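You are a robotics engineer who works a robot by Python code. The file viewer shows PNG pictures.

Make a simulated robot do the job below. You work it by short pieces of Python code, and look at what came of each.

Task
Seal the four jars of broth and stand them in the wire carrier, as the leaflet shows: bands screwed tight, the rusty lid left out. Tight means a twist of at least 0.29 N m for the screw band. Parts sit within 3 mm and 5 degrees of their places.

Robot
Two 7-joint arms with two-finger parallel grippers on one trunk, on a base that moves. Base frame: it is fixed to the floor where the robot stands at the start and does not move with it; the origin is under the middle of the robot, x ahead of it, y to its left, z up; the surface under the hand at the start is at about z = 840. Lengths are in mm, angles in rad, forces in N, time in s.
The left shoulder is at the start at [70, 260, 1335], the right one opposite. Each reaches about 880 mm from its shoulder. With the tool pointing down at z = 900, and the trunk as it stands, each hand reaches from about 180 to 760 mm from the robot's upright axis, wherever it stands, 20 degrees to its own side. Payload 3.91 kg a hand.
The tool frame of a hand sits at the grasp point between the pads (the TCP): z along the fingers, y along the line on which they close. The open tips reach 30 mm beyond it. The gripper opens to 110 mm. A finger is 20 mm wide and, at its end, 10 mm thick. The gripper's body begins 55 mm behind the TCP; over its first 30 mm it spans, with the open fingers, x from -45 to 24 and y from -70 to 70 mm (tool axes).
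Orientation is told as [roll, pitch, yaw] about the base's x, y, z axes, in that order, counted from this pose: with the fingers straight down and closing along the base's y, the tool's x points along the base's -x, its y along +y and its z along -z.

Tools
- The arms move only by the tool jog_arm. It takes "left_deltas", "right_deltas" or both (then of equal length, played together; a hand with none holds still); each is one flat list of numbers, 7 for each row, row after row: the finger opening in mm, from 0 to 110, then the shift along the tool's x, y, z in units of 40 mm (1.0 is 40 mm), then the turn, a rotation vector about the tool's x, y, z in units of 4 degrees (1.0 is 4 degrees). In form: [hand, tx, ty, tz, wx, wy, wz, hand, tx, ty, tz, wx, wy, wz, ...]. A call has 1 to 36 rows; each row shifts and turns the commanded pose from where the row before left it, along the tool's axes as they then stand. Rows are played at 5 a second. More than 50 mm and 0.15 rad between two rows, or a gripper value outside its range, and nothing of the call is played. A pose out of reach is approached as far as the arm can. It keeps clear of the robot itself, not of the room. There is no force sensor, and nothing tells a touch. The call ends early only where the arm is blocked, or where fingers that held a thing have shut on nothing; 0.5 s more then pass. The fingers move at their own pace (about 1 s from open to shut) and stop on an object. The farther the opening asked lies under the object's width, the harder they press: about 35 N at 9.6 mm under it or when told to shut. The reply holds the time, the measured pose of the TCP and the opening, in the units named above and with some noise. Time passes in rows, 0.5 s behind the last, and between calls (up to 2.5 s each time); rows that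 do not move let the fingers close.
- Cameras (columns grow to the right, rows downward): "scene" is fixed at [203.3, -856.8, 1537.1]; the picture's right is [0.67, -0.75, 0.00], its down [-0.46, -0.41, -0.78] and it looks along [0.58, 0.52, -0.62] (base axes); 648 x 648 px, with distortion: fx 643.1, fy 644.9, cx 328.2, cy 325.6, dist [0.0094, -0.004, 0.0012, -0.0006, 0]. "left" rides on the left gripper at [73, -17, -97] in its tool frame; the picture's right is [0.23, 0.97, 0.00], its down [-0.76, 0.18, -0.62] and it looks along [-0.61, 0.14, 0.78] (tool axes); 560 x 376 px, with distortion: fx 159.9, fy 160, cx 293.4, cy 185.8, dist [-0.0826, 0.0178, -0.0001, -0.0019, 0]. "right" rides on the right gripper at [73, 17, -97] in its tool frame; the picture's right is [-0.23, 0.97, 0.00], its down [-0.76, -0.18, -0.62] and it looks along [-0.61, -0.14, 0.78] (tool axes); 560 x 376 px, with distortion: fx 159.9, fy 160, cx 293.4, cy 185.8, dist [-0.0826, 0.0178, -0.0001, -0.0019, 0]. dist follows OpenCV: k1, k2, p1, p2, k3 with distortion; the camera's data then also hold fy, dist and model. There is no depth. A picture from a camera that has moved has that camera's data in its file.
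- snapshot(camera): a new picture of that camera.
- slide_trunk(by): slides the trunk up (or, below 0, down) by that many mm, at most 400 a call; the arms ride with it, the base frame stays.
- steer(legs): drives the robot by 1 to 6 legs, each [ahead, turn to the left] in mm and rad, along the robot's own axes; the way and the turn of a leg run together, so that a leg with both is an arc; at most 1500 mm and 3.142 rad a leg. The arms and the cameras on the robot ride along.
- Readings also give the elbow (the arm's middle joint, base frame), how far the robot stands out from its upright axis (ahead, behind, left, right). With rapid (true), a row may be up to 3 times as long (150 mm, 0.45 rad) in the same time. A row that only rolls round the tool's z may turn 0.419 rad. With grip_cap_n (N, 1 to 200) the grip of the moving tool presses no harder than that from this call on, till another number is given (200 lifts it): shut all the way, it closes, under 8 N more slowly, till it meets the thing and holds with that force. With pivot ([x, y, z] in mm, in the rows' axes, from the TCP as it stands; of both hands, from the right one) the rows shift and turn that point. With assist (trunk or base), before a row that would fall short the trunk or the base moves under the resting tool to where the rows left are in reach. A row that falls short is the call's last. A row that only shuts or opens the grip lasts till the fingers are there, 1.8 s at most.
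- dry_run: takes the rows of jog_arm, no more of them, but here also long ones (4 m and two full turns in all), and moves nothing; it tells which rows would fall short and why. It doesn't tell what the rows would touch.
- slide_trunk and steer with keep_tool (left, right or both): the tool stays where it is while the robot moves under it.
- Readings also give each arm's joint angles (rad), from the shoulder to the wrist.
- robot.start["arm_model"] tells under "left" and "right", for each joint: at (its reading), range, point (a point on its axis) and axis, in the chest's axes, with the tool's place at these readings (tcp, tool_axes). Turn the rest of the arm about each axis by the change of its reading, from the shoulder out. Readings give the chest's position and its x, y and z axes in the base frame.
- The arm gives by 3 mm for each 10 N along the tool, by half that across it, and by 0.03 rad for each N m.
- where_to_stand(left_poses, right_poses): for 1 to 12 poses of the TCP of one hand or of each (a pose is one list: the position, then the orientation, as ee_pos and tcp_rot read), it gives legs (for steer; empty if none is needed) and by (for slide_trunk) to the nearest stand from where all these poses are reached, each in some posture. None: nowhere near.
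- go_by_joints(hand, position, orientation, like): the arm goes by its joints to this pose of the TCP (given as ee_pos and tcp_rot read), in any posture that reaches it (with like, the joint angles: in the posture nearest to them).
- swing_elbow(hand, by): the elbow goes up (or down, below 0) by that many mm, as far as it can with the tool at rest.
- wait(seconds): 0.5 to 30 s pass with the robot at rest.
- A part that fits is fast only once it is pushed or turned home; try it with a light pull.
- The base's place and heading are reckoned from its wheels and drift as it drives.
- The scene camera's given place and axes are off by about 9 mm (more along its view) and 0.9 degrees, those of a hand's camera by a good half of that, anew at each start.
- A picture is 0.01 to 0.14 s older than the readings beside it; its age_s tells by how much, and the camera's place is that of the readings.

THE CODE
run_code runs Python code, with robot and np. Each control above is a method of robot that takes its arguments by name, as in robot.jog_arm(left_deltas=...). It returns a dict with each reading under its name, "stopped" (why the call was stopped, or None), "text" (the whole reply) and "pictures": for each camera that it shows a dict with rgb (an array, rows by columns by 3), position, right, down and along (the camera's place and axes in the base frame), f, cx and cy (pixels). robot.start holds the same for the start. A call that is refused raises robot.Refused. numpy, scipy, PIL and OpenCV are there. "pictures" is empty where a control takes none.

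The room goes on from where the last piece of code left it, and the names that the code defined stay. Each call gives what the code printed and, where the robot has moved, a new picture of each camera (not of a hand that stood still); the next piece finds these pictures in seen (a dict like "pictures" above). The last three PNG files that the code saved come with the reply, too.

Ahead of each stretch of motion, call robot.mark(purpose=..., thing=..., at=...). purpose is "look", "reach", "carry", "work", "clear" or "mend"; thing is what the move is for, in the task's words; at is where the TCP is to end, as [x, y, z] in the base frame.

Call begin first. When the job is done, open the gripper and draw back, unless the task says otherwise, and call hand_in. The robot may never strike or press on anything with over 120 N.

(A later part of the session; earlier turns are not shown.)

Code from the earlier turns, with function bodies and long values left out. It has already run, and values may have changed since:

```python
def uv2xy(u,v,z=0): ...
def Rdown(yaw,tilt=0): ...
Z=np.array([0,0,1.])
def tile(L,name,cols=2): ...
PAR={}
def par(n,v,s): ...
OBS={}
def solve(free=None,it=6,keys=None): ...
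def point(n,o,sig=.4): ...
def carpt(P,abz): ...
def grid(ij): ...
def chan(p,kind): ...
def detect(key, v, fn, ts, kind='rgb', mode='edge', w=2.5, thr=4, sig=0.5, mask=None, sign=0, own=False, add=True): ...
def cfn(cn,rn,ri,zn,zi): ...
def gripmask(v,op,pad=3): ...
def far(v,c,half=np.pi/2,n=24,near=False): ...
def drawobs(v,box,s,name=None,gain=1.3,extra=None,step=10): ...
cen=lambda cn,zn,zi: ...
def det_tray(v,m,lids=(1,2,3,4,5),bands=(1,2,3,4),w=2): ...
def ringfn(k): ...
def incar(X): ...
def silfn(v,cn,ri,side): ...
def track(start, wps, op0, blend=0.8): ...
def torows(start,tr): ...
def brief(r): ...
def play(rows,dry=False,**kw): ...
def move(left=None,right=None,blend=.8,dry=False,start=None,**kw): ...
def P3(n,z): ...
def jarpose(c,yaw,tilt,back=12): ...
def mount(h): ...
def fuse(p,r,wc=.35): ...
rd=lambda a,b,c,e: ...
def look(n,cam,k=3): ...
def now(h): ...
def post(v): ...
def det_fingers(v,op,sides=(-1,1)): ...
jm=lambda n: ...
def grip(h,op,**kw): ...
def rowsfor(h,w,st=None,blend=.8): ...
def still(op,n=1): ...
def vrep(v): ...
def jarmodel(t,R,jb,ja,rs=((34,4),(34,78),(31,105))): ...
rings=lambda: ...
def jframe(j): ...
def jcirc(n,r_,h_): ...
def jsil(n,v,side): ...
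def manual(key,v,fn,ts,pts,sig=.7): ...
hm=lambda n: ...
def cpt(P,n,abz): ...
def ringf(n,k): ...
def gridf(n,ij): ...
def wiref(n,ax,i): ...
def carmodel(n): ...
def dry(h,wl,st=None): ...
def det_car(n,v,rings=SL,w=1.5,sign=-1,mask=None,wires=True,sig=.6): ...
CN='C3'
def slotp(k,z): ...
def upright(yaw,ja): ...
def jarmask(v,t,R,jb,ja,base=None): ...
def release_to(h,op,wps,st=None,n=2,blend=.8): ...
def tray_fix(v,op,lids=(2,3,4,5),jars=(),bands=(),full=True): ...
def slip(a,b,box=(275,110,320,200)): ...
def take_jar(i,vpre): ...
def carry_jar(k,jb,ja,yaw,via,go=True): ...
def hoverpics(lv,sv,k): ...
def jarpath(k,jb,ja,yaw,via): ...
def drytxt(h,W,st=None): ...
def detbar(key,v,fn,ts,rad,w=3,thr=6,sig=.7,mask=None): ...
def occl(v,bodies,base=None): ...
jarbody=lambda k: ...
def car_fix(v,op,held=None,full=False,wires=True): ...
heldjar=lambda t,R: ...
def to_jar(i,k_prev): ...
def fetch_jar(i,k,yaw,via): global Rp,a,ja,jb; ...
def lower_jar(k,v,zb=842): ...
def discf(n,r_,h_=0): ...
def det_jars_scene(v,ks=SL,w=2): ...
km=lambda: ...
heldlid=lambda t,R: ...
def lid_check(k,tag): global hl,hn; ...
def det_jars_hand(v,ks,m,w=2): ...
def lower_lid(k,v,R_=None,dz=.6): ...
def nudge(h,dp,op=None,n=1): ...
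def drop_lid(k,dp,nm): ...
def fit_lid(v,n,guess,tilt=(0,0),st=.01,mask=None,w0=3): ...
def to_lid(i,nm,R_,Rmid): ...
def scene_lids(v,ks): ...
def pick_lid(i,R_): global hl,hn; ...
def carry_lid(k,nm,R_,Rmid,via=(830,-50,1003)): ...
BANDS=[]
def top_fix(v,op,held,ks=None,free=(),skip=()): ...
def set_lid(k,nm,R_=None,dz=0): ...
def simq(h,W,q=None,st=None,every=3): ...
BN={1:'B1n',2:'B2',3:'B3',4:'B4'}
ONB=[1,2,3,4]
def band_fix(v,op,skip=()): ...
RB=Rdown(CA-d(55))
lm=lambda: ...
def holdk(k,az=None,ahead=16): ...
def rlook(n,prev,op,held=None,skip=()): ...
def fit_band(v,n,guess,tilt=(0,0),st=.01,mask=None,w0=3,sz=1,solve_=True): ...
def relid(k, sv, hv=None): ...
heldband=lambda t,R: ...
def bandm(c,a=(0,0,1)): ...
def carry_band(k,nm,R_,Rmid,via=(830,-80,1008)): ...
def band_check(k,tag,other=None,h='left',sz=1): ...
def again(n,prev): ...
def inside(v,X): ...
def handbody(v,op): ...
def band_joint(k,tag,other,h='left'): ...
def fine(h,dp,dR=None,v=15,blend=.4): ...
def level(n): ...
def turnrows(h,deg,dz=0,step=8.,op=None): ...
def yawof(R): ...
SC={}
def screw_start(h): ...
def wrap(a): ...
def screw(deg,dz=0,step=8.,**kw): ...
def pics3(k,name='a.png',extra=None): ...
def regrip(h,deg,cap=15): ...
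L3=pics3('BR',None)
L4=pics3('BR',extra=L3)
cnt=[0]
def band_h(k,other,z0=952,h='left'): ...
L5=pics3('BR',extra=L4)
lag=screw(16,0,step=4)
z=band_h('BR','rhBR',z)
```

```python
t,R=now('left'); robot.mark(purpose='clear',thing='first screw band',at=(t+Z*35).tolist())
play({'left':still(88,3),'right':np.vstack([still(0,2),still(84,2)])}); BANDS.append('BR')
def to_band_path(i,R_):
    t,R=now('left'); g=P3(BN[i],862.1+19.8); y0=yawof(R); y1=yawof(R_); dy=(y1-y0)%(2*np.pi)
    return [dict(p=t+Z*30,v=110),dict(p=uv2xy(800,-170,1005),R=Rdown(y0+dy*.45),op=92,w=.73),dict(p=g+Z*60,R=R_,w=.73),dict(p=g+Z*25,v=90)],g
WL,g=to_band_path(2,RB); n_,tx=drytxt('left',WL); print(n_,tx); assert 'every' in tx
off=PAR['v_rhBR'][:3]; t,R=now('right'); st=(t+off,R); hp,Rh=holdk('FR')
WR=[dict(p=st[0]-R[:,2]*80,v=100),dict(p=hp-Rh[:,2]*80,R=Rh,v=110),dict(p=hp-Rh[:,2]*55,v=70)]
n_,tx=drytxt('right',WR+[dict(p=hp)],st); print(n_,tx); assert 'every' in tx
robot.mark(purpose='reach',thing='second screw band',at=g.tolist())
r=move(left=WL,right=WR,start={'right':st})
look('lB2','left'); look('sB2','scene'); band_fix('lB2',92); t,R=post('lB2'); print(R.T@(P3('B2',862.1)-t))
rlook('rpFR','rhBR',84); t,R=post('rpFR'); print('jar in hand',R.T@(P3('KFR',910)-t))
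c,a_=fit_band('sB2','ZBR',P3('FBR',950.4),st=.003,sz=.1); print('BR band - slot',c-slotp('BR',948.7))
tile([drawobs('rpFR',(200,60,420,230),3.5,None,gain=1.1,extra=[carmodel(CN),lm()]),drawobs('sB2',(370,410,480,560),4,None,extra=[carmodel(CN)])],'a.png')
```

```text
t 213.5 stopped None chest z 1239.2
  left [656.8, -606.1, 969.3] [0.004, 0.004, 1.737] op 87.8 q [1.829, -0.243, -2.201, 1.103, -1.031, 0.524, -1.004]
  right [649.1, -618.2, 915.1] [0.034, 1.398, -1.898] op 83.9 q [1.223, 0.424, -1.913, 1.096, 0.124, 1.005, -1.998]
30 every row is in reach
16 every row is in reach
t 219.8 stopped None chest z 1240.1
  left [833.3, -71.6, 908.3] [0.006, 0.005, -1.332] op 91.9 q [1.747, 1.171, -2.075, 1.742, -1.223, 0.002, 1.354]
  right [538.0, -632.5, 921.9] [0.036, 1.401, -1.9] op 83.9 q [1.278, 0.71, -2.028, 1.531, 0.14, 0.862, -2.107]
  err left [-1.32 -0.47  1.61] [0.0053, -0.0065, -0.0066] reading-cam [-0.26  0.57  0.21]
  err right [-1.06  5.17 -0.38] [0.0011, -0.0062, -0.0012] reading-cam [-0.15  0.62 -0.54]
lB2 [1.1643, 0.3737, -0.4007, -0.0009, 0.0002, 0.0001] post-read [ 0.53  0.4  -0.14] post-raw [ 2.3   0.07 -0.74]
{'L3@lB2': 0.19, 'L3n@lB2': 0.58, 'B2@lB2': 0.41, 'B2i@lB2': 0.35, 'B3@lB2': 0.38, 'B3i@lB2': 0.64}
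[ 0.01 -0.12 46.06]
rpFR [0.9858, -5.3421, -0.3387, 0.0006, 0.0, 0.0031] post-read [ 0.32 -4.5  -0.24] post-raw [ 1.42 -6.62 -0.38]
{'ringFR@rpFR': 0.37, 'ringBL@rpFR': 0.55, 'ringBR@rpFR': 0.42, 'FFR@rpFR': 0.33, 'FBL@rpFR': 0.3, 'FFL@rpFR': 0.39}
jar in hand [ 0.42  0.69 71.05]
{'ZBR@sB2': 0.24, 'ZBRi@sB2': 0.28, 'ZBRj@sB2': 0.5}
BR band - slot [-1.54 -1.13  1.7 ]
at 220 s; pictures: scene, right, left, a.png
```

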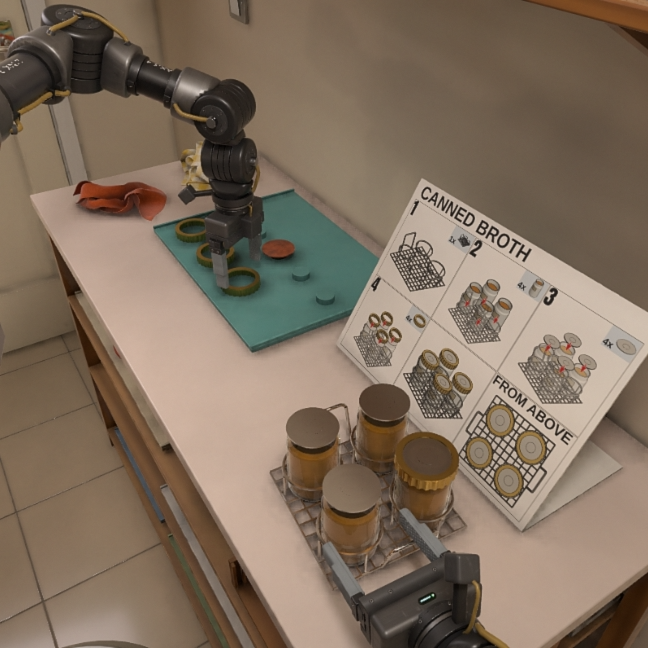

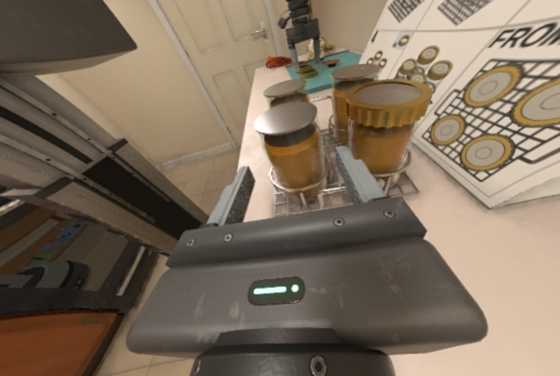

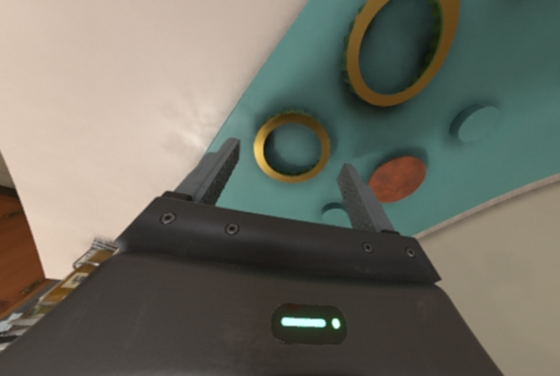

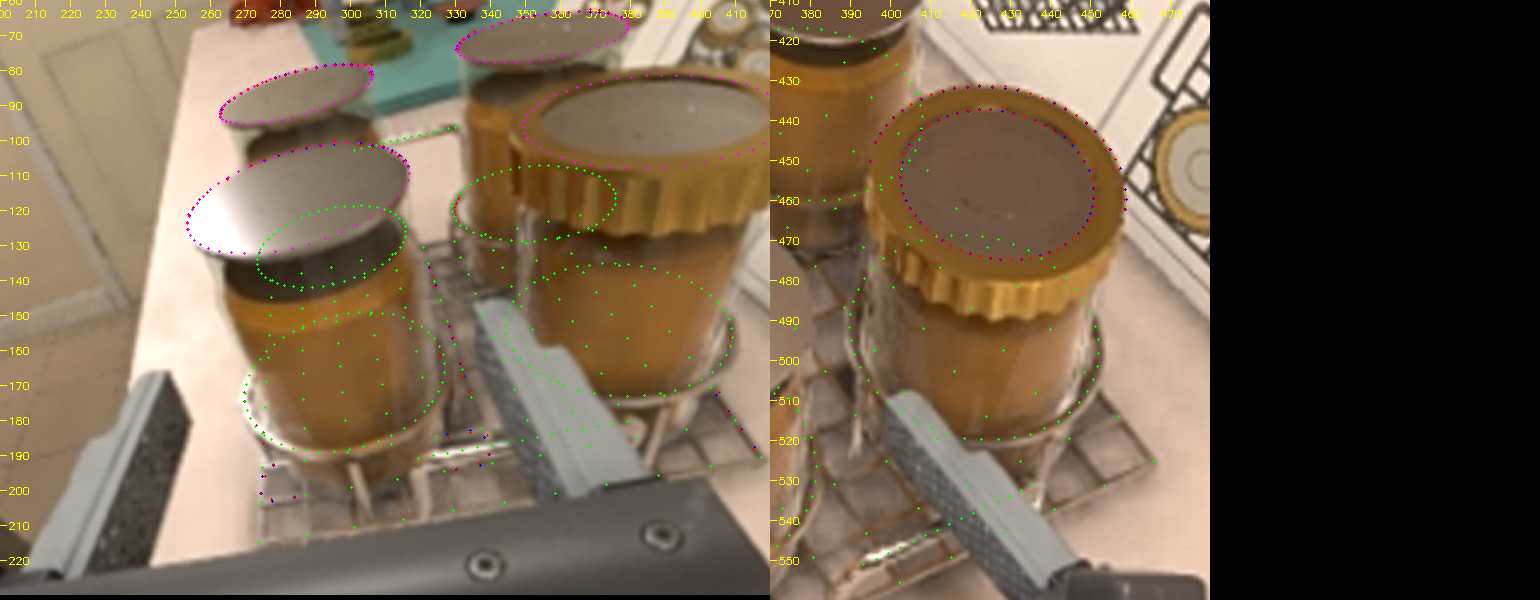

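```python
r=move(left=[dict(p=g,R=RB,v=30)],right=[dict(p=hp,R=Rh,v=60)],start={'left':post('lB2'),'right':post('rpFR')},blend=.6)
rlook('rqFR','rpFR',84); t,R=post('rqFR'); e=R.T@(P3('KFR',910)-t); print('jar in hand',e); assert abs(e[1])<1.5
r=play({'left':still(0,6),'right':still(0,6)},grip_cap_n=15)
r=play({'right':still(0,2)},grip_cap_n=200); assert 70<r['left_opening']<75
look('lB2g','left'); band_fix('lB2g',74,skip=(2,)); hl,hn=fit_band('lB2g','G2',P3('B2',862.1),mask=gripmask('lB2g',75,1)); ONB.remove(2)
rlook('rhFR','rqFR',68,skip=('FR',)); look('shFR2','scene'); PAR['FFR'][:2]=relid('FR','shFR2','rhFR')
t,R=post('rhFR'); print('lid in right hand',R.T@(PAR['FFR'][:3]-t))
hl=hl+[-.6,0,1]; hl[1]=0
RS=Rdown(-1.15); carry_band('FR','second screw band',RS,Rdown(-1.3),via=(790,-100,1008))
band_check('FR','h'); o=band_joint('FR','h','rhFR')
```

```text
t 221.9 stopped None chest z 1240.6
  left [833.8, -72.0, 881.1] [-0.001, -0.002, -1.322] op 91.9 q [1.674, 1.155, -2.079, 1.698, -1.154, -0.009, 1.337]
  right [558.4, -580.8, 914.1] [-0.031, 1.397, -1.966] op 83.9 q [1.257, 0.616, -2.035, 1.552, 0.162, 0.745, -2.084]
  err left [-0.36 -1.25 -0.54] [-0.0012, -0.0001, 0.0027] reading-cam [0.21 0.22 0.26]
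  err right [0.03 5.97 0.94] [0.0013, 0.0058, -0.0015] reading-cam [ 0.33  0.56 -0.34]
rqFR [1.0736, -5.2866, -1.5593, 0.0008, 0.0006, 0.0037] post-read [ 0.26 -4.7  -1.88] post-raw [ 1.49 -6.02 -0.78]
{'ringFR@rqFR': 0.87, 'ringBL@rqFR': 0.76, 'ringBR@rqFR': 0.34, 'FFR@rqFR': 0.4, 'FBL@rqFR': 0.41, 'FFL@rqFR': 0.42}
jar in hand [ 0.38 -0.02 14.88]
t 224.5 stopped None chest z 1240.6
  left [833.7, -72.1, 880.9] [-0.001, 0.0, -1.322] op 72.2 q [1.674, 1.154, -2.077, 1.696, -1.155, -0.007, 1.339]
  right [558.5, -580.4, 913.8] [-0.031, 1.397, -1.966] op 67.4 q [1.257, 0.616, -2.035, 1.552, 0.162, 0.744, -2.084]
t 225.0 stopped None chest z 1240.6
  left [833.6, -72.0, 880.9] [-0.001, -0.002, -1.322] op 72.2 q [1.674, 1.154, -2.077, 1.696, -1.155, -0.007, 1.339]
  right [558.5, -580.4, 913.8] [-0.032, 1.395, -1.966] op 67.3 q [1.255, 0.616, -2.035, 1.552, 0.162, 0.745, -2.084]
lB2g [1.5051, 0.9916, 0.6471, -0.0024, 0.0002, -0.0017] post-read [1.7  0.49 0.82] post-raw [0.79 1.14 0.74]
{'L3@lB2g': 0.21, 'L3n@lB2g': 0.76, 'B3@lB2g': 0.62, 'B3i@lB2g': 0.83}
{'G2@lB2g': 0.17, 'G2i@lB2g': 0.18, 'G2j@lB2g': 0.34}
G2 in hand [ 2.09  0.09 18.63] normal [-0.006, 0.004, -1.0]
rhFR [0.385, -5.2972, -1.0901, 0.0004, 0.0014, 0.0014] post-read [-0.33 -4.77 -1.42] post-raw [ 0.98 -6.1  -0.42]
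{'ringBL@rhFR': 0.66, 'ringBR@rhFR': 0.26, 'FBL@rhFR': 0.44, 'FFL@rhFR': 0.21}
lid shift [-1.19  1.18]
lid in right hand [39.05 -1.34  8.51]
21 every row is in reach
t 229.4 stopped None chest z 1238.7
  left [564.7, -571.7, 991.9] [-0.004, -0.005, -1.147] op 72.2 q [1.822, -0.157, -1.885, 1.489, -1.232, 0.274, 2.639]
  right [558.5, -580.6, 913.8] [-0.034, 1.395, -1.966] op 67.2 q [1.258, 0.618, -2.035, 1.555, 0.161, 0.744, -2.082]
  err left [ 1.7  -0.21  2.09] [-0.0053, 0.0008, 0.0021] reading-cam [ 0.48 -0.02 -0.19]
lbhFR [0.5161, -0.7424, 0.1068, 0.0, 0.0005, -0.0006] post-read [ 0.65 -1.19 -0.1 ] post-raw [0.05 0.03 0.43]
{'ringFL@lbhFR': 0.5, 'ringFR@lbhFR': 0.4, 'FBL@lbhFR': 0.49, 'FFL@lbhFR': 0.36}
{'GhFR@lbhFR': 0.26, 'GhFRi@lbhFR': 0.43, 'GhFRj@lbhFR': 0.53}
GhFR in hand [ 2.08  0.01 18.3 ] normal [-0.007, 0.006, -1.0]
band top - lid top [ 1.88 -0.53 24.15] tilt [0.01, 0.001]
{'FBL@lbhFR': 0.48, 'FFL@lbhFR': 0.42, 'GhFR@lbhFR': 0.25, 'GhFRi@lbhFR': 0.47, 'GhFRj@lbhFR': 0.55, 'GhFR@obhFR': 0.11, 'GhFRi@obhFR': 0.29, 'FFR@lbhFR': 0.51}
band top - lid top [ 2.26 -0.55 23.29] tilt [0.002, 0.004] in hand [ 1.89  0.   18.7 ] v [ 0.81 -0.62 -0.34]
at 229 s; pictures: scene, right, left, a.png
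```

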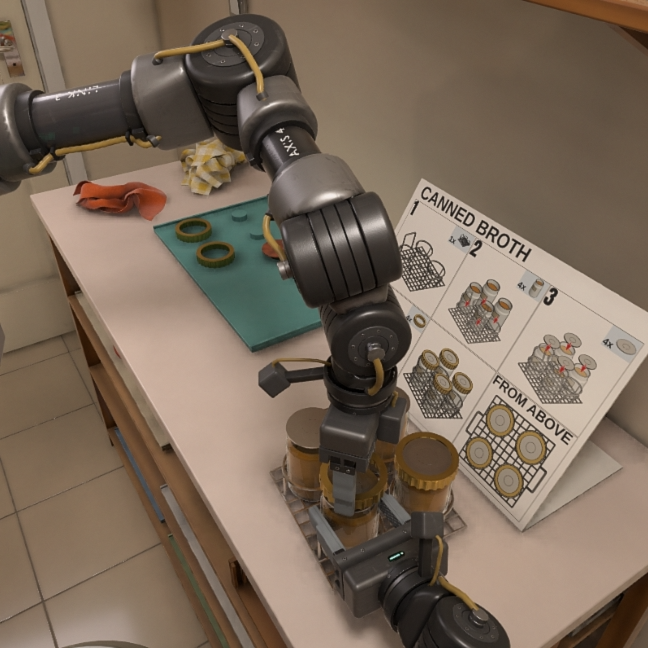

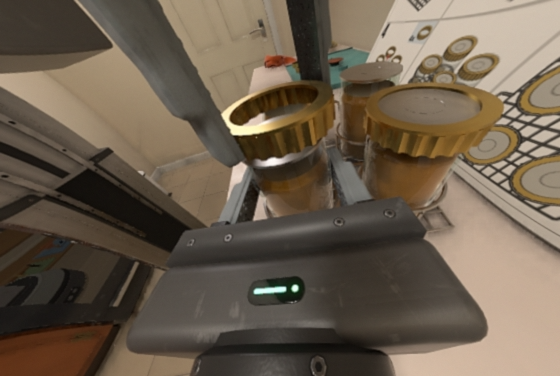

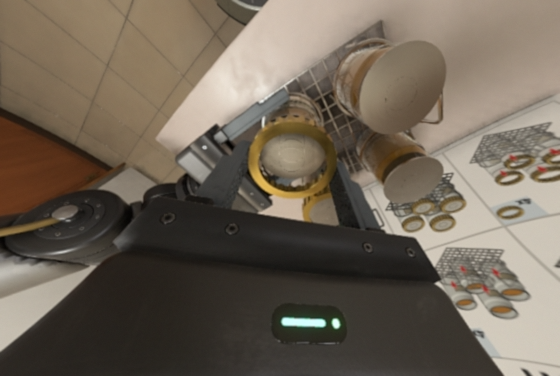

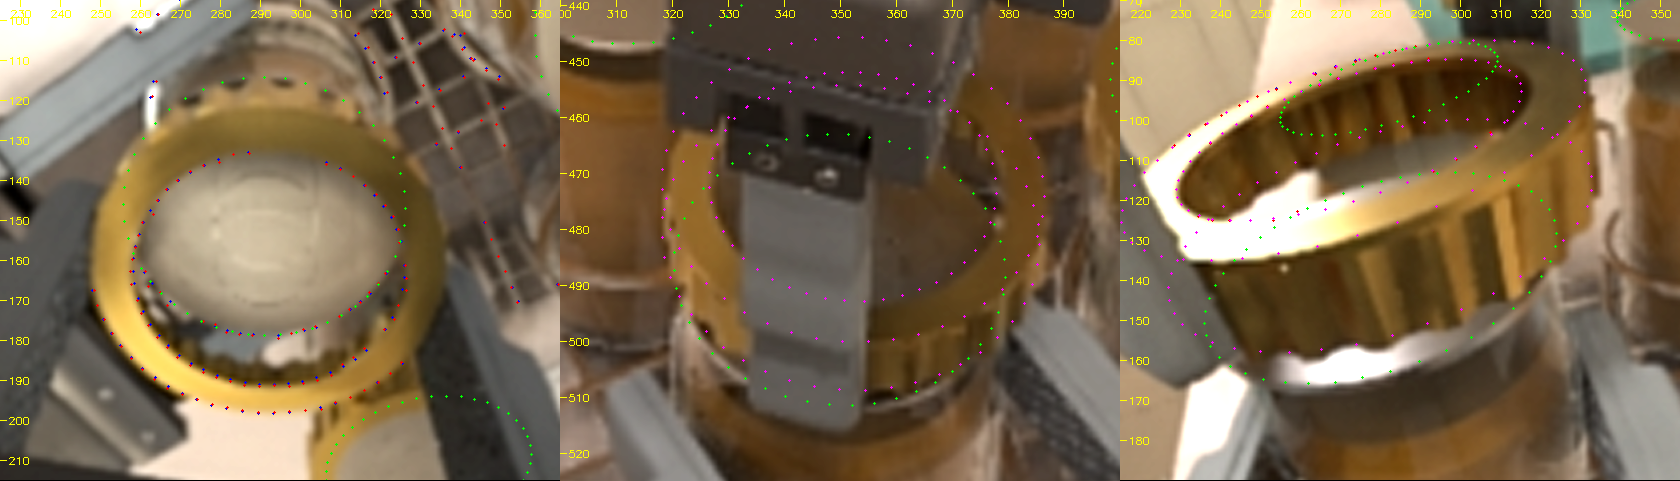

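```python
import inspect
print(o, hl, hn)
print(now('left'),now('right'))
```

```text
(array([ 1.89,  0.  , 18.7 ]), array([-0.,  0., -1.])) [ 1.49  0.   19.63] [-0.01  0.   -1.  ]
(array([ 564.91, -572.13,  991.71]), array([[-0.41,  0.91, -0.  ],
       [ 0.91,  0.41, -0.01],
       [-0.  , -0.  , -1.  ]])) (array([ 558.05, -580.13,  913.46]), array([[ 0.07,  0.93,  0.35],
       [ 0.16, -0.36,  0.92],
       [ 0.98, -0.01, -0.18]]))
at 229 s; pictures: none, as the robot has not moved
```

```python
hl,hn=o
robot.mark(purpose='carry',thing='screw band',at=(P3('FFR',975)).tolist())
fine('left',[-2.26,.55,-6])
o=band_check('FR','i'); o=band_joint('FR','i','rhFR')
```

```text
t 230.6 stopped None chest z 1238.6
  left [562.2, -571.5, 986.1] [-0.004, -0.005, -1.147] op 72.2 q [1.81, -0.159, -1.888, 1.497, -1.229, 0.258, 2.649]
  right [558.5, -580.6, 913.8] [-0.032, 1.395, -1.966] op 67.2 q [1.258, 0.618, -2.035, 1.555, 0.161, 0.744, -2.082]
  err left [-0.42 -0.2   0.53] [0.0, -0.0004, 0.0003] reading-cam [0.27 0.08 0.14]
lbiFR [0.0813, -0.2544, -0.4782, 0.0, 0.0006, 0.0001] post-read [ 0.07 -0.53 -0.36] post-raw [-0.03  0.27 -0.77]
{'ringFL@lbiFR': 0.51, 'ringFR@lbiFR': 0.47, 'ringBL@lbiFR': 0.55, 'FBL@lbiFR': 0.47, 'FFL@lbiFR': 0.33}
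{'GiFR@lbiFR': 0.26, 'GiFRi@lbiFR': 0.34, 'GiFRj@lbiFR': 0.45}
GiFR in hand [ 2.17 -0.14 18.11] normal [-0.005, 0.008, -1.0]
band top - lid top [-1.37  0.36 18.28] tilt [0.01, 0.004]
{'FBL@lbiFR': 0.56, 'FFL@lbiFR': 0.64, 'GiFR@lbiFR': 0.33, 'GiFRi@lbiFR': 0.38, 'GiFRj@lbiFR': 0.44, 'GiFR@obiFR': 0.25, 'GiFRi@obiFR': 0.43, 'FFR@lbiFR': 0.81, 'GiFRi@sbiFR': 1.15}
band top - lid top [-1.23  0.65 16.7 ] tilt [0.003, -0.004] in hand [ 1.99 -0.05 18.24] v [-0.05 -0.06 -1.85]
at 231 s; pictures: scene, left, a.png
```

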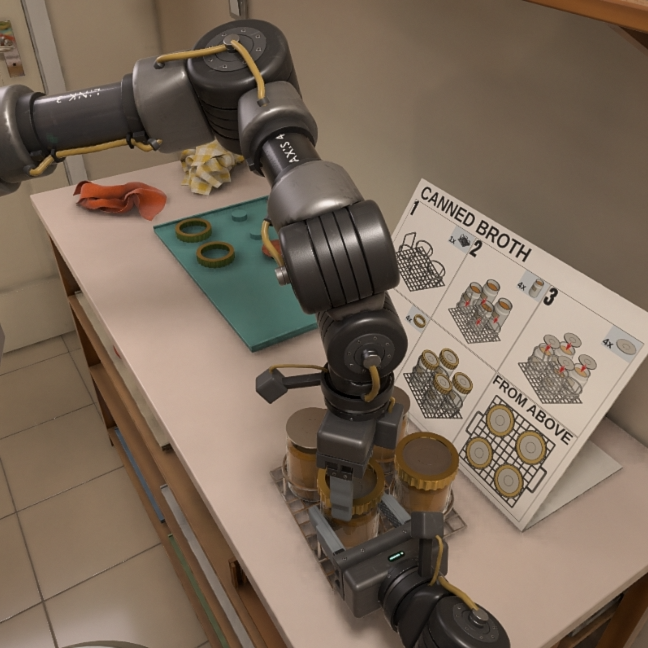

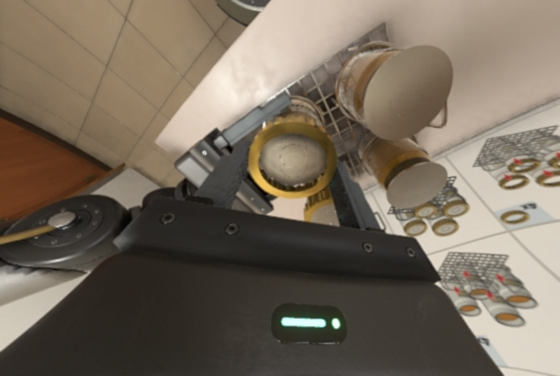

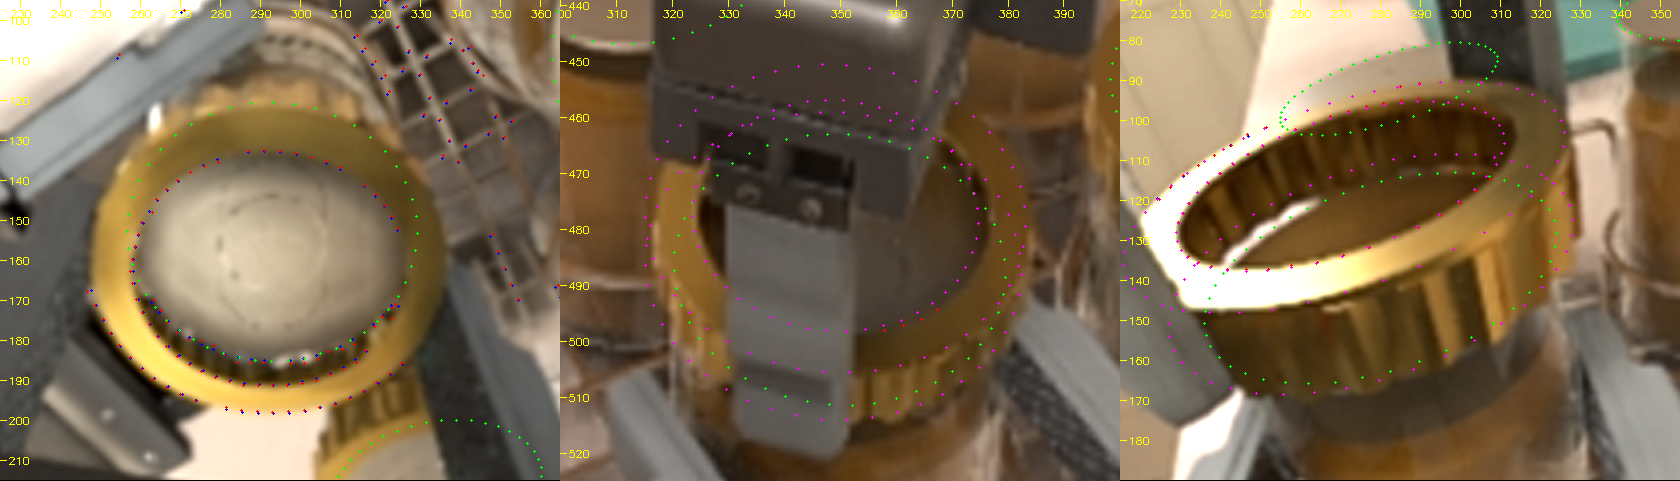

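```python
hl,hn=o
t,R=now('left')
move(left=[dict(p=t+[1.0,-.45,-2],v=10),dict(p=t+[1.0,-.45,-12.3],v=12)],blend=.4)
zb=band_h('FR','rhFR',957); pics3('FR')
```

```text
t 232.3 stopped None chest z 1238.8
  left [563.0, -573.1, 977.6] [-0.001, -0.003, -1.146] op 71.6 q [1.792, -0.164, -1.899, 1.48, -1.223, 0.248, 2.637]
  right [558.6, -580.8, 913.8] [-0.026, 1.398, -1.961] op 67.2 q [1.257, 0.616, -2.033, 1.552, 0.162, 0.745, -2.082]
  err left [ 0.08 -0.58  3.74] [0.0015, -0.0023, -0.0001] reading-cam [-0.14 -0.4   0.08]
   band top - lid top [ 1.32 -1.32  9.01]
at 232 s; pictures: scene, left, a.png
```

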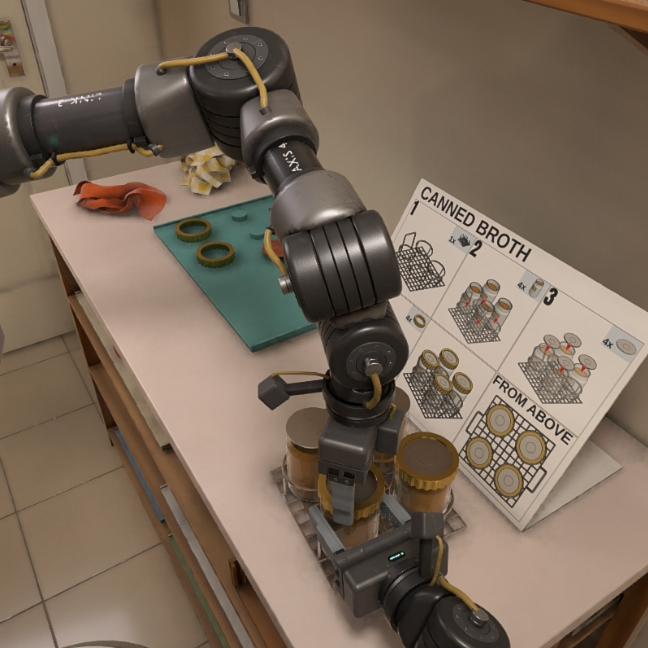

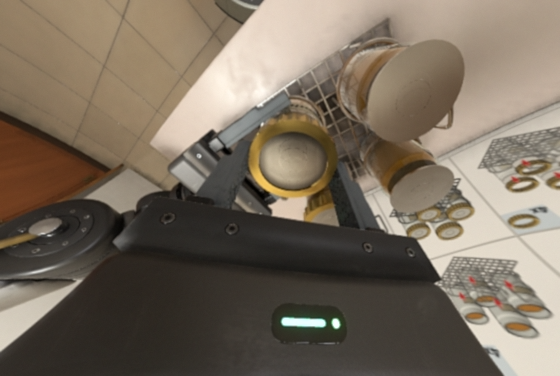

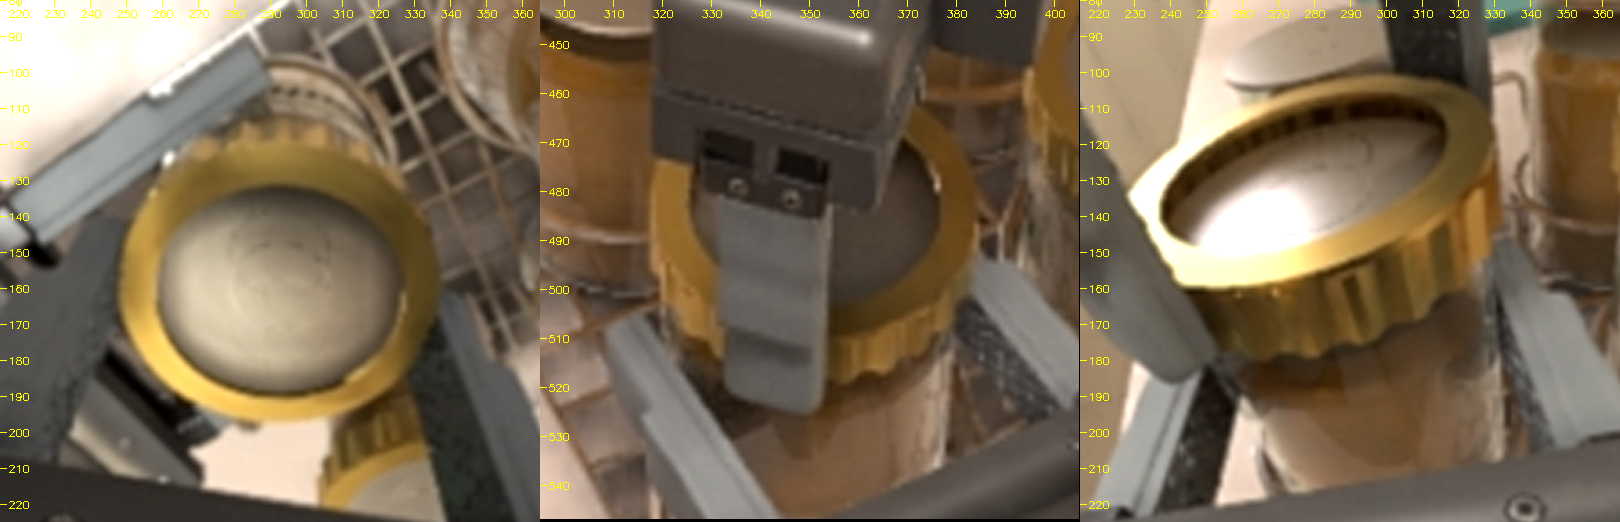

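```python
robot.mark(purpose='work',thing='screw band',at=(now('left')[0]-Z*6).tolist())
screw_start('left')
lag=screw(150,1.2,pivot=[2.0,0,0]); zb=band_h('FR','rhFR',955)
if abs(lag)<.012:
    lag=screw(158,1.3,pivot=[2.0,0,0]); zb=band_h('FR','rhFR',953)
pics3('FR')
```

```text
t 236.7 stopped None deg 150 fed 1.2 sunk 3.63 lag 0.0071 xy [-4.02  5.31] op 71.6 j7 0.175 | holder op 67.2 pos [558.8, -581.3, 913.8] az 1.2034
   band top - lid top [1.09 0.16 5.78]
t 241.3 stopped None deg 308 fed 2.5 sunk 6.34 lag 0.0089 xy [1.57 2.35] op 71.6 j7 -2.58 | holder op 67.2 pos [558.5, -580.8, 912.1] az 1.2058
   band top - lid top [ 0.7  -0.39  3.86]
at 241 s; pictures: scene, left, a.png
```

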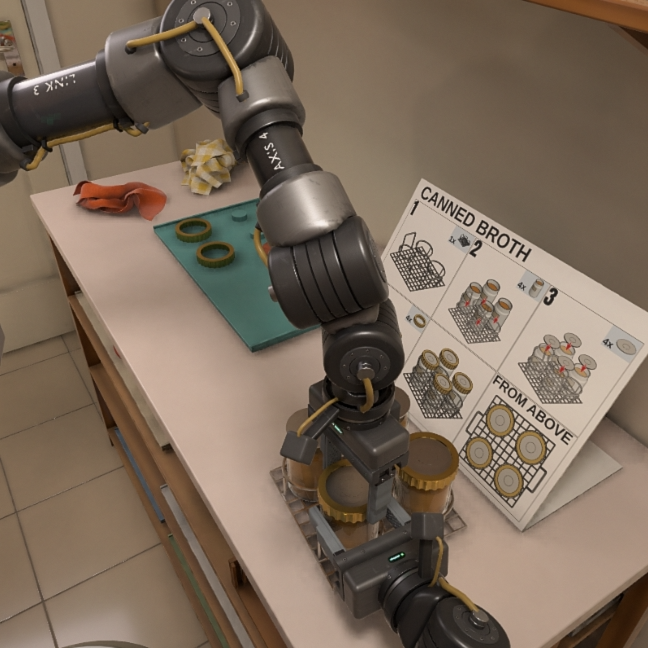

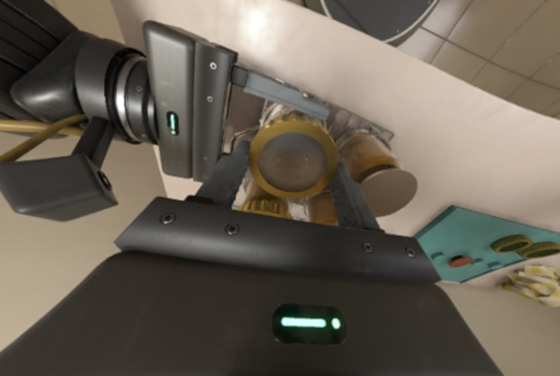

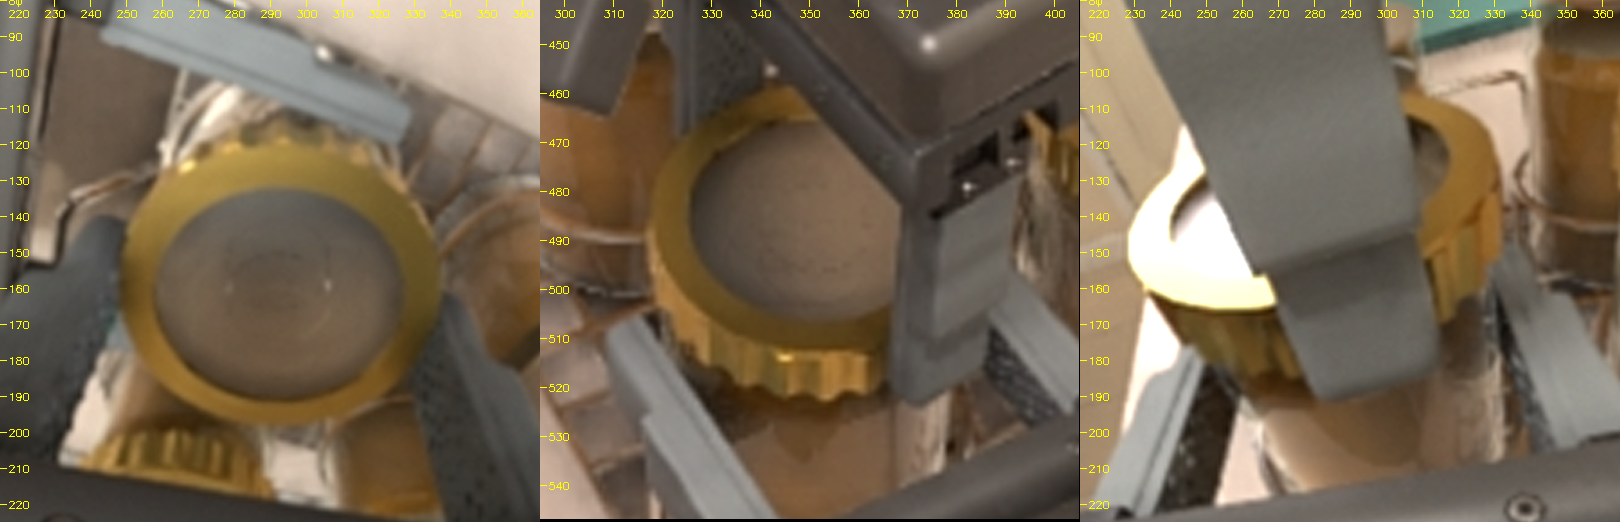

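```python
def regrip2(h,deg,shift=(0,0,0),cap=15):
    a=still(86,2); a[1,1:4]=np.array(shift)/40
    play({h:np.vstack([a,turnrows(h,-deg,0,22,86),still(86,1)])})
    play({h:still(0,5)},grip_cap_n=cap); screw_start(h)
regrip2('left',240,(2.2,0,0))
lag=screw(125,1.7); zb=band_h('FR','rhFR',951)
if abs(lag)<.012:
    lag=screw(24,.3,step=6); zb=band_h('FR','rhFR',950.5)
pics3('FR')
```

```text
t 244.8 stopped None chest z 1238.9
  left [562.5, -569.7, 969.0] [-0.004, -0.001, -2.328] op 86.7 q [1.772, -0.162, -1.894, 1.478, -1.234, 0.234, 1.45]
  right [558.8, -580.4, 912.1] [-0.029, 1.397, -1.964] op 67.2 q [1.258, 0.618, -2.035, 1.555, 0.161, 0.744, -2.084]
t 247.0 stopped None chest z 1239.0
  left [562.0, -569.2, 968.8] [-0.002, -0.003, -2.33] op 72.9 q [1.77, -0.161, -1.89, 1.485, -1.234, 0.227, 1.454]
  right [558.5, -581.4, 912.8] [-0.033, 1.396, -1.971] op 67.2 q [1.258, 0.618, -2.033, 1.555, 0.161, 0.742, -2.082]
t 250.9 stopped None deg 125 fed 1.7 sunk 1.70 lag -0.0007 xy [-0.46  0.13] op 72.9 j7 -0.607 | holder op 67.2 pos [558.7, -582.1, 913.5] az 1.2033
   band top - lid top [ 0.4  -0.24  2.45]
t 252.2 stopped None deg 149 fed 2.0 sunk 2.30 lag 0.0120 xy [0.1  0.42] op 73.0 j7 -1.016 | holder op 67.2 pos [558.7, -581.7, 913.5] az 1.1939
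   band top - lid top [ 1.53  5.63 -3.41]
at 252 s; pictures: scene, left, a.png
```

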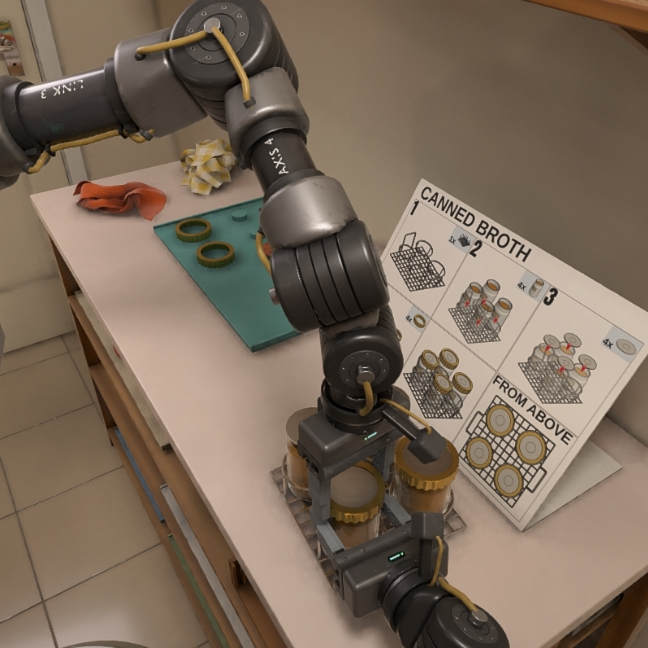

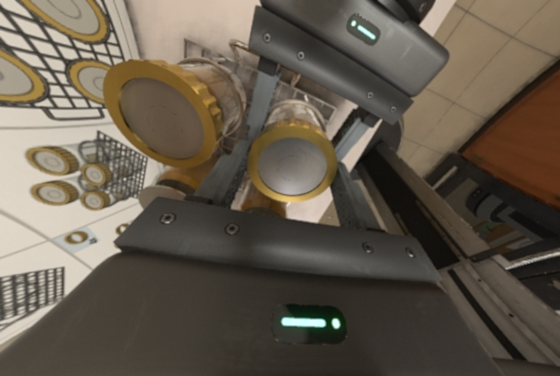

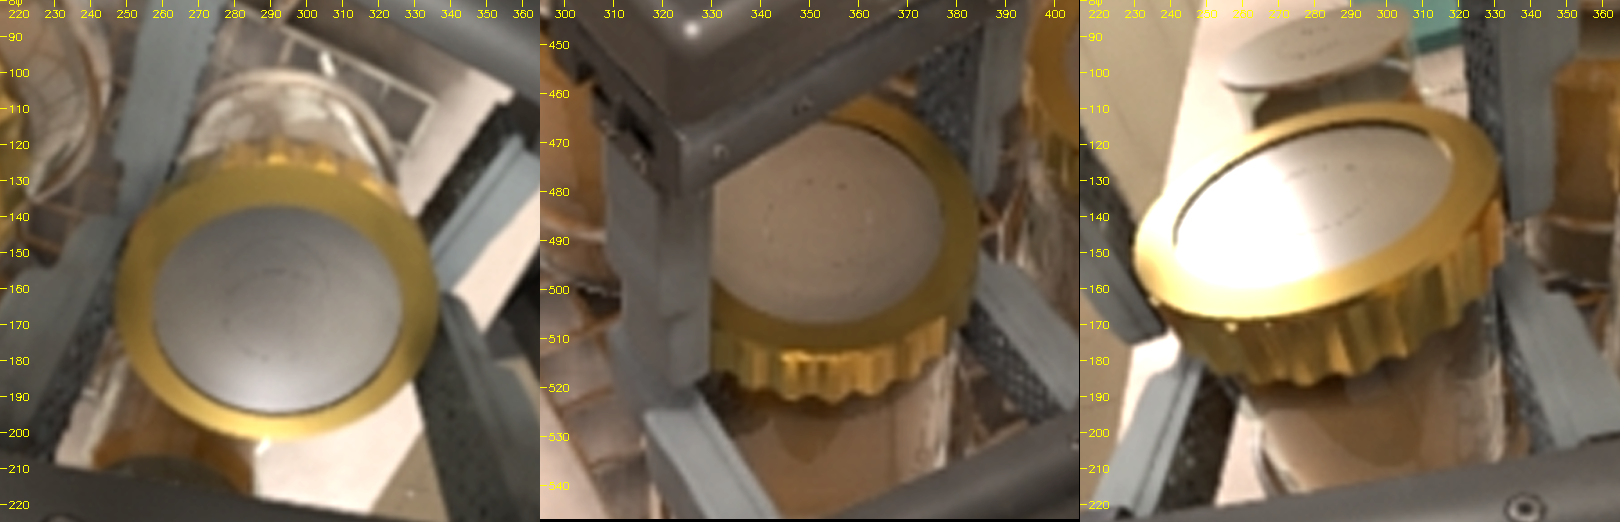

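```python
L0=pics3('FR',None)
play({'left':still(0,2)},grip_cap_n=28)
lag=screw(16,0,step=4)
for i in range(3):
    p=robot.snapshot(camera='left'); 
print(yawof(now('left')[1]))
pics3('FR',extra=L0)
```

```text
t 252.8 stopped None chest z 1238.5
  left [562.1, -569.5, 966.5] [0.002, 0.004, 1.363] op 72.2 q [1.916, -0.215, -2.124, 1.545, -0.944, 0.353, -1.012]
  right [558.7, -581.7, 913.4] [-0.029, 1.397, -1.975] op 67.2 q [1.257, 0.623, -2.032, 1.562, 0.164, 0.73, -2.082]
t 254.1 stopped None deg 165 fed 2.0 sunk 2.56 lag 0.0075 xy [-0.13  0.59] op 71.5 j7 -1.293 | holder op 67.2 pos [558.4, -580.9, 912.9] az 1.1985
1.0807592601780676
at 254 s; pictures: scene, left, a.png
```

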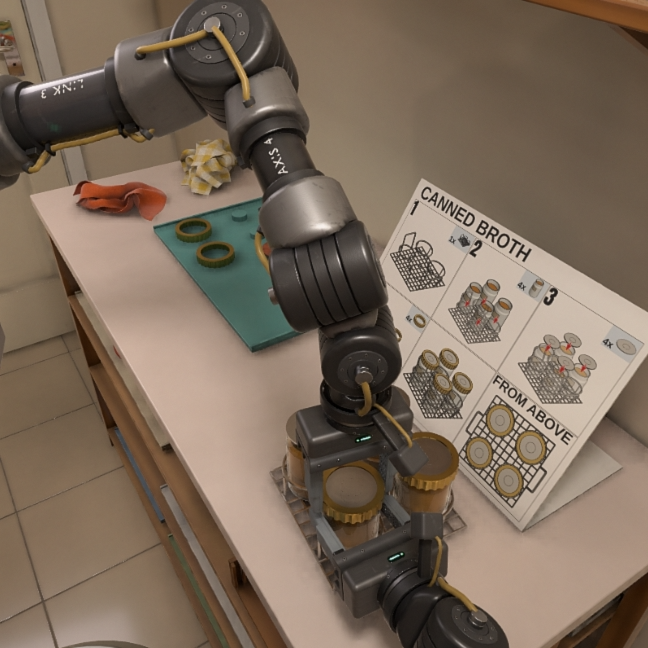

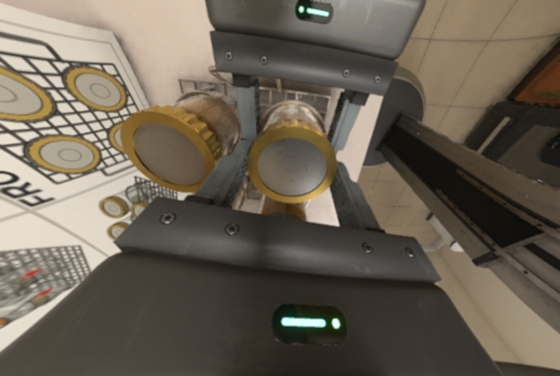

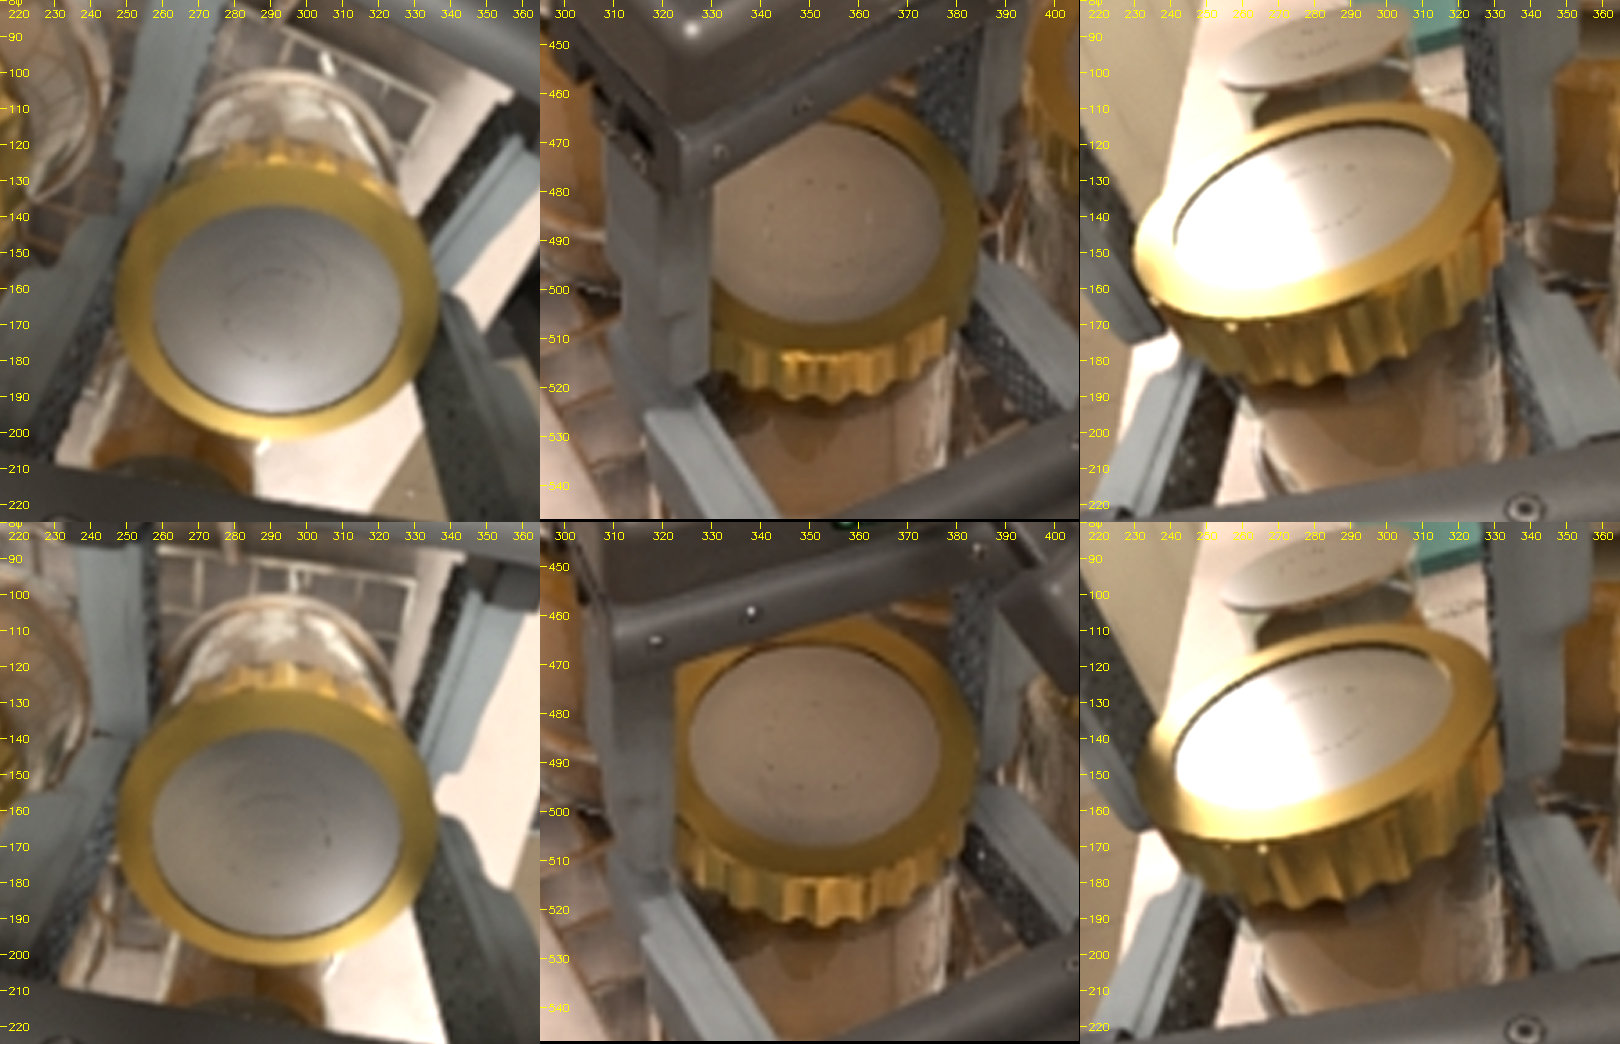

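```python
L0=pics3('FR',None)
lag=screw(16,.2,step=4)
pics3('FR',extra=L0)
```

```text
t 255.4 stopped None deg 181 fed 2.2 sunk 1.77 lag 0.0165 xy [ 0.06 -0.94] op 72.7 j7 -1.578 | holder op 67.2 pos [558.5, -581.2, 912.9] az 1.1875
at 255 s; pictures: scene, left, a.png
```

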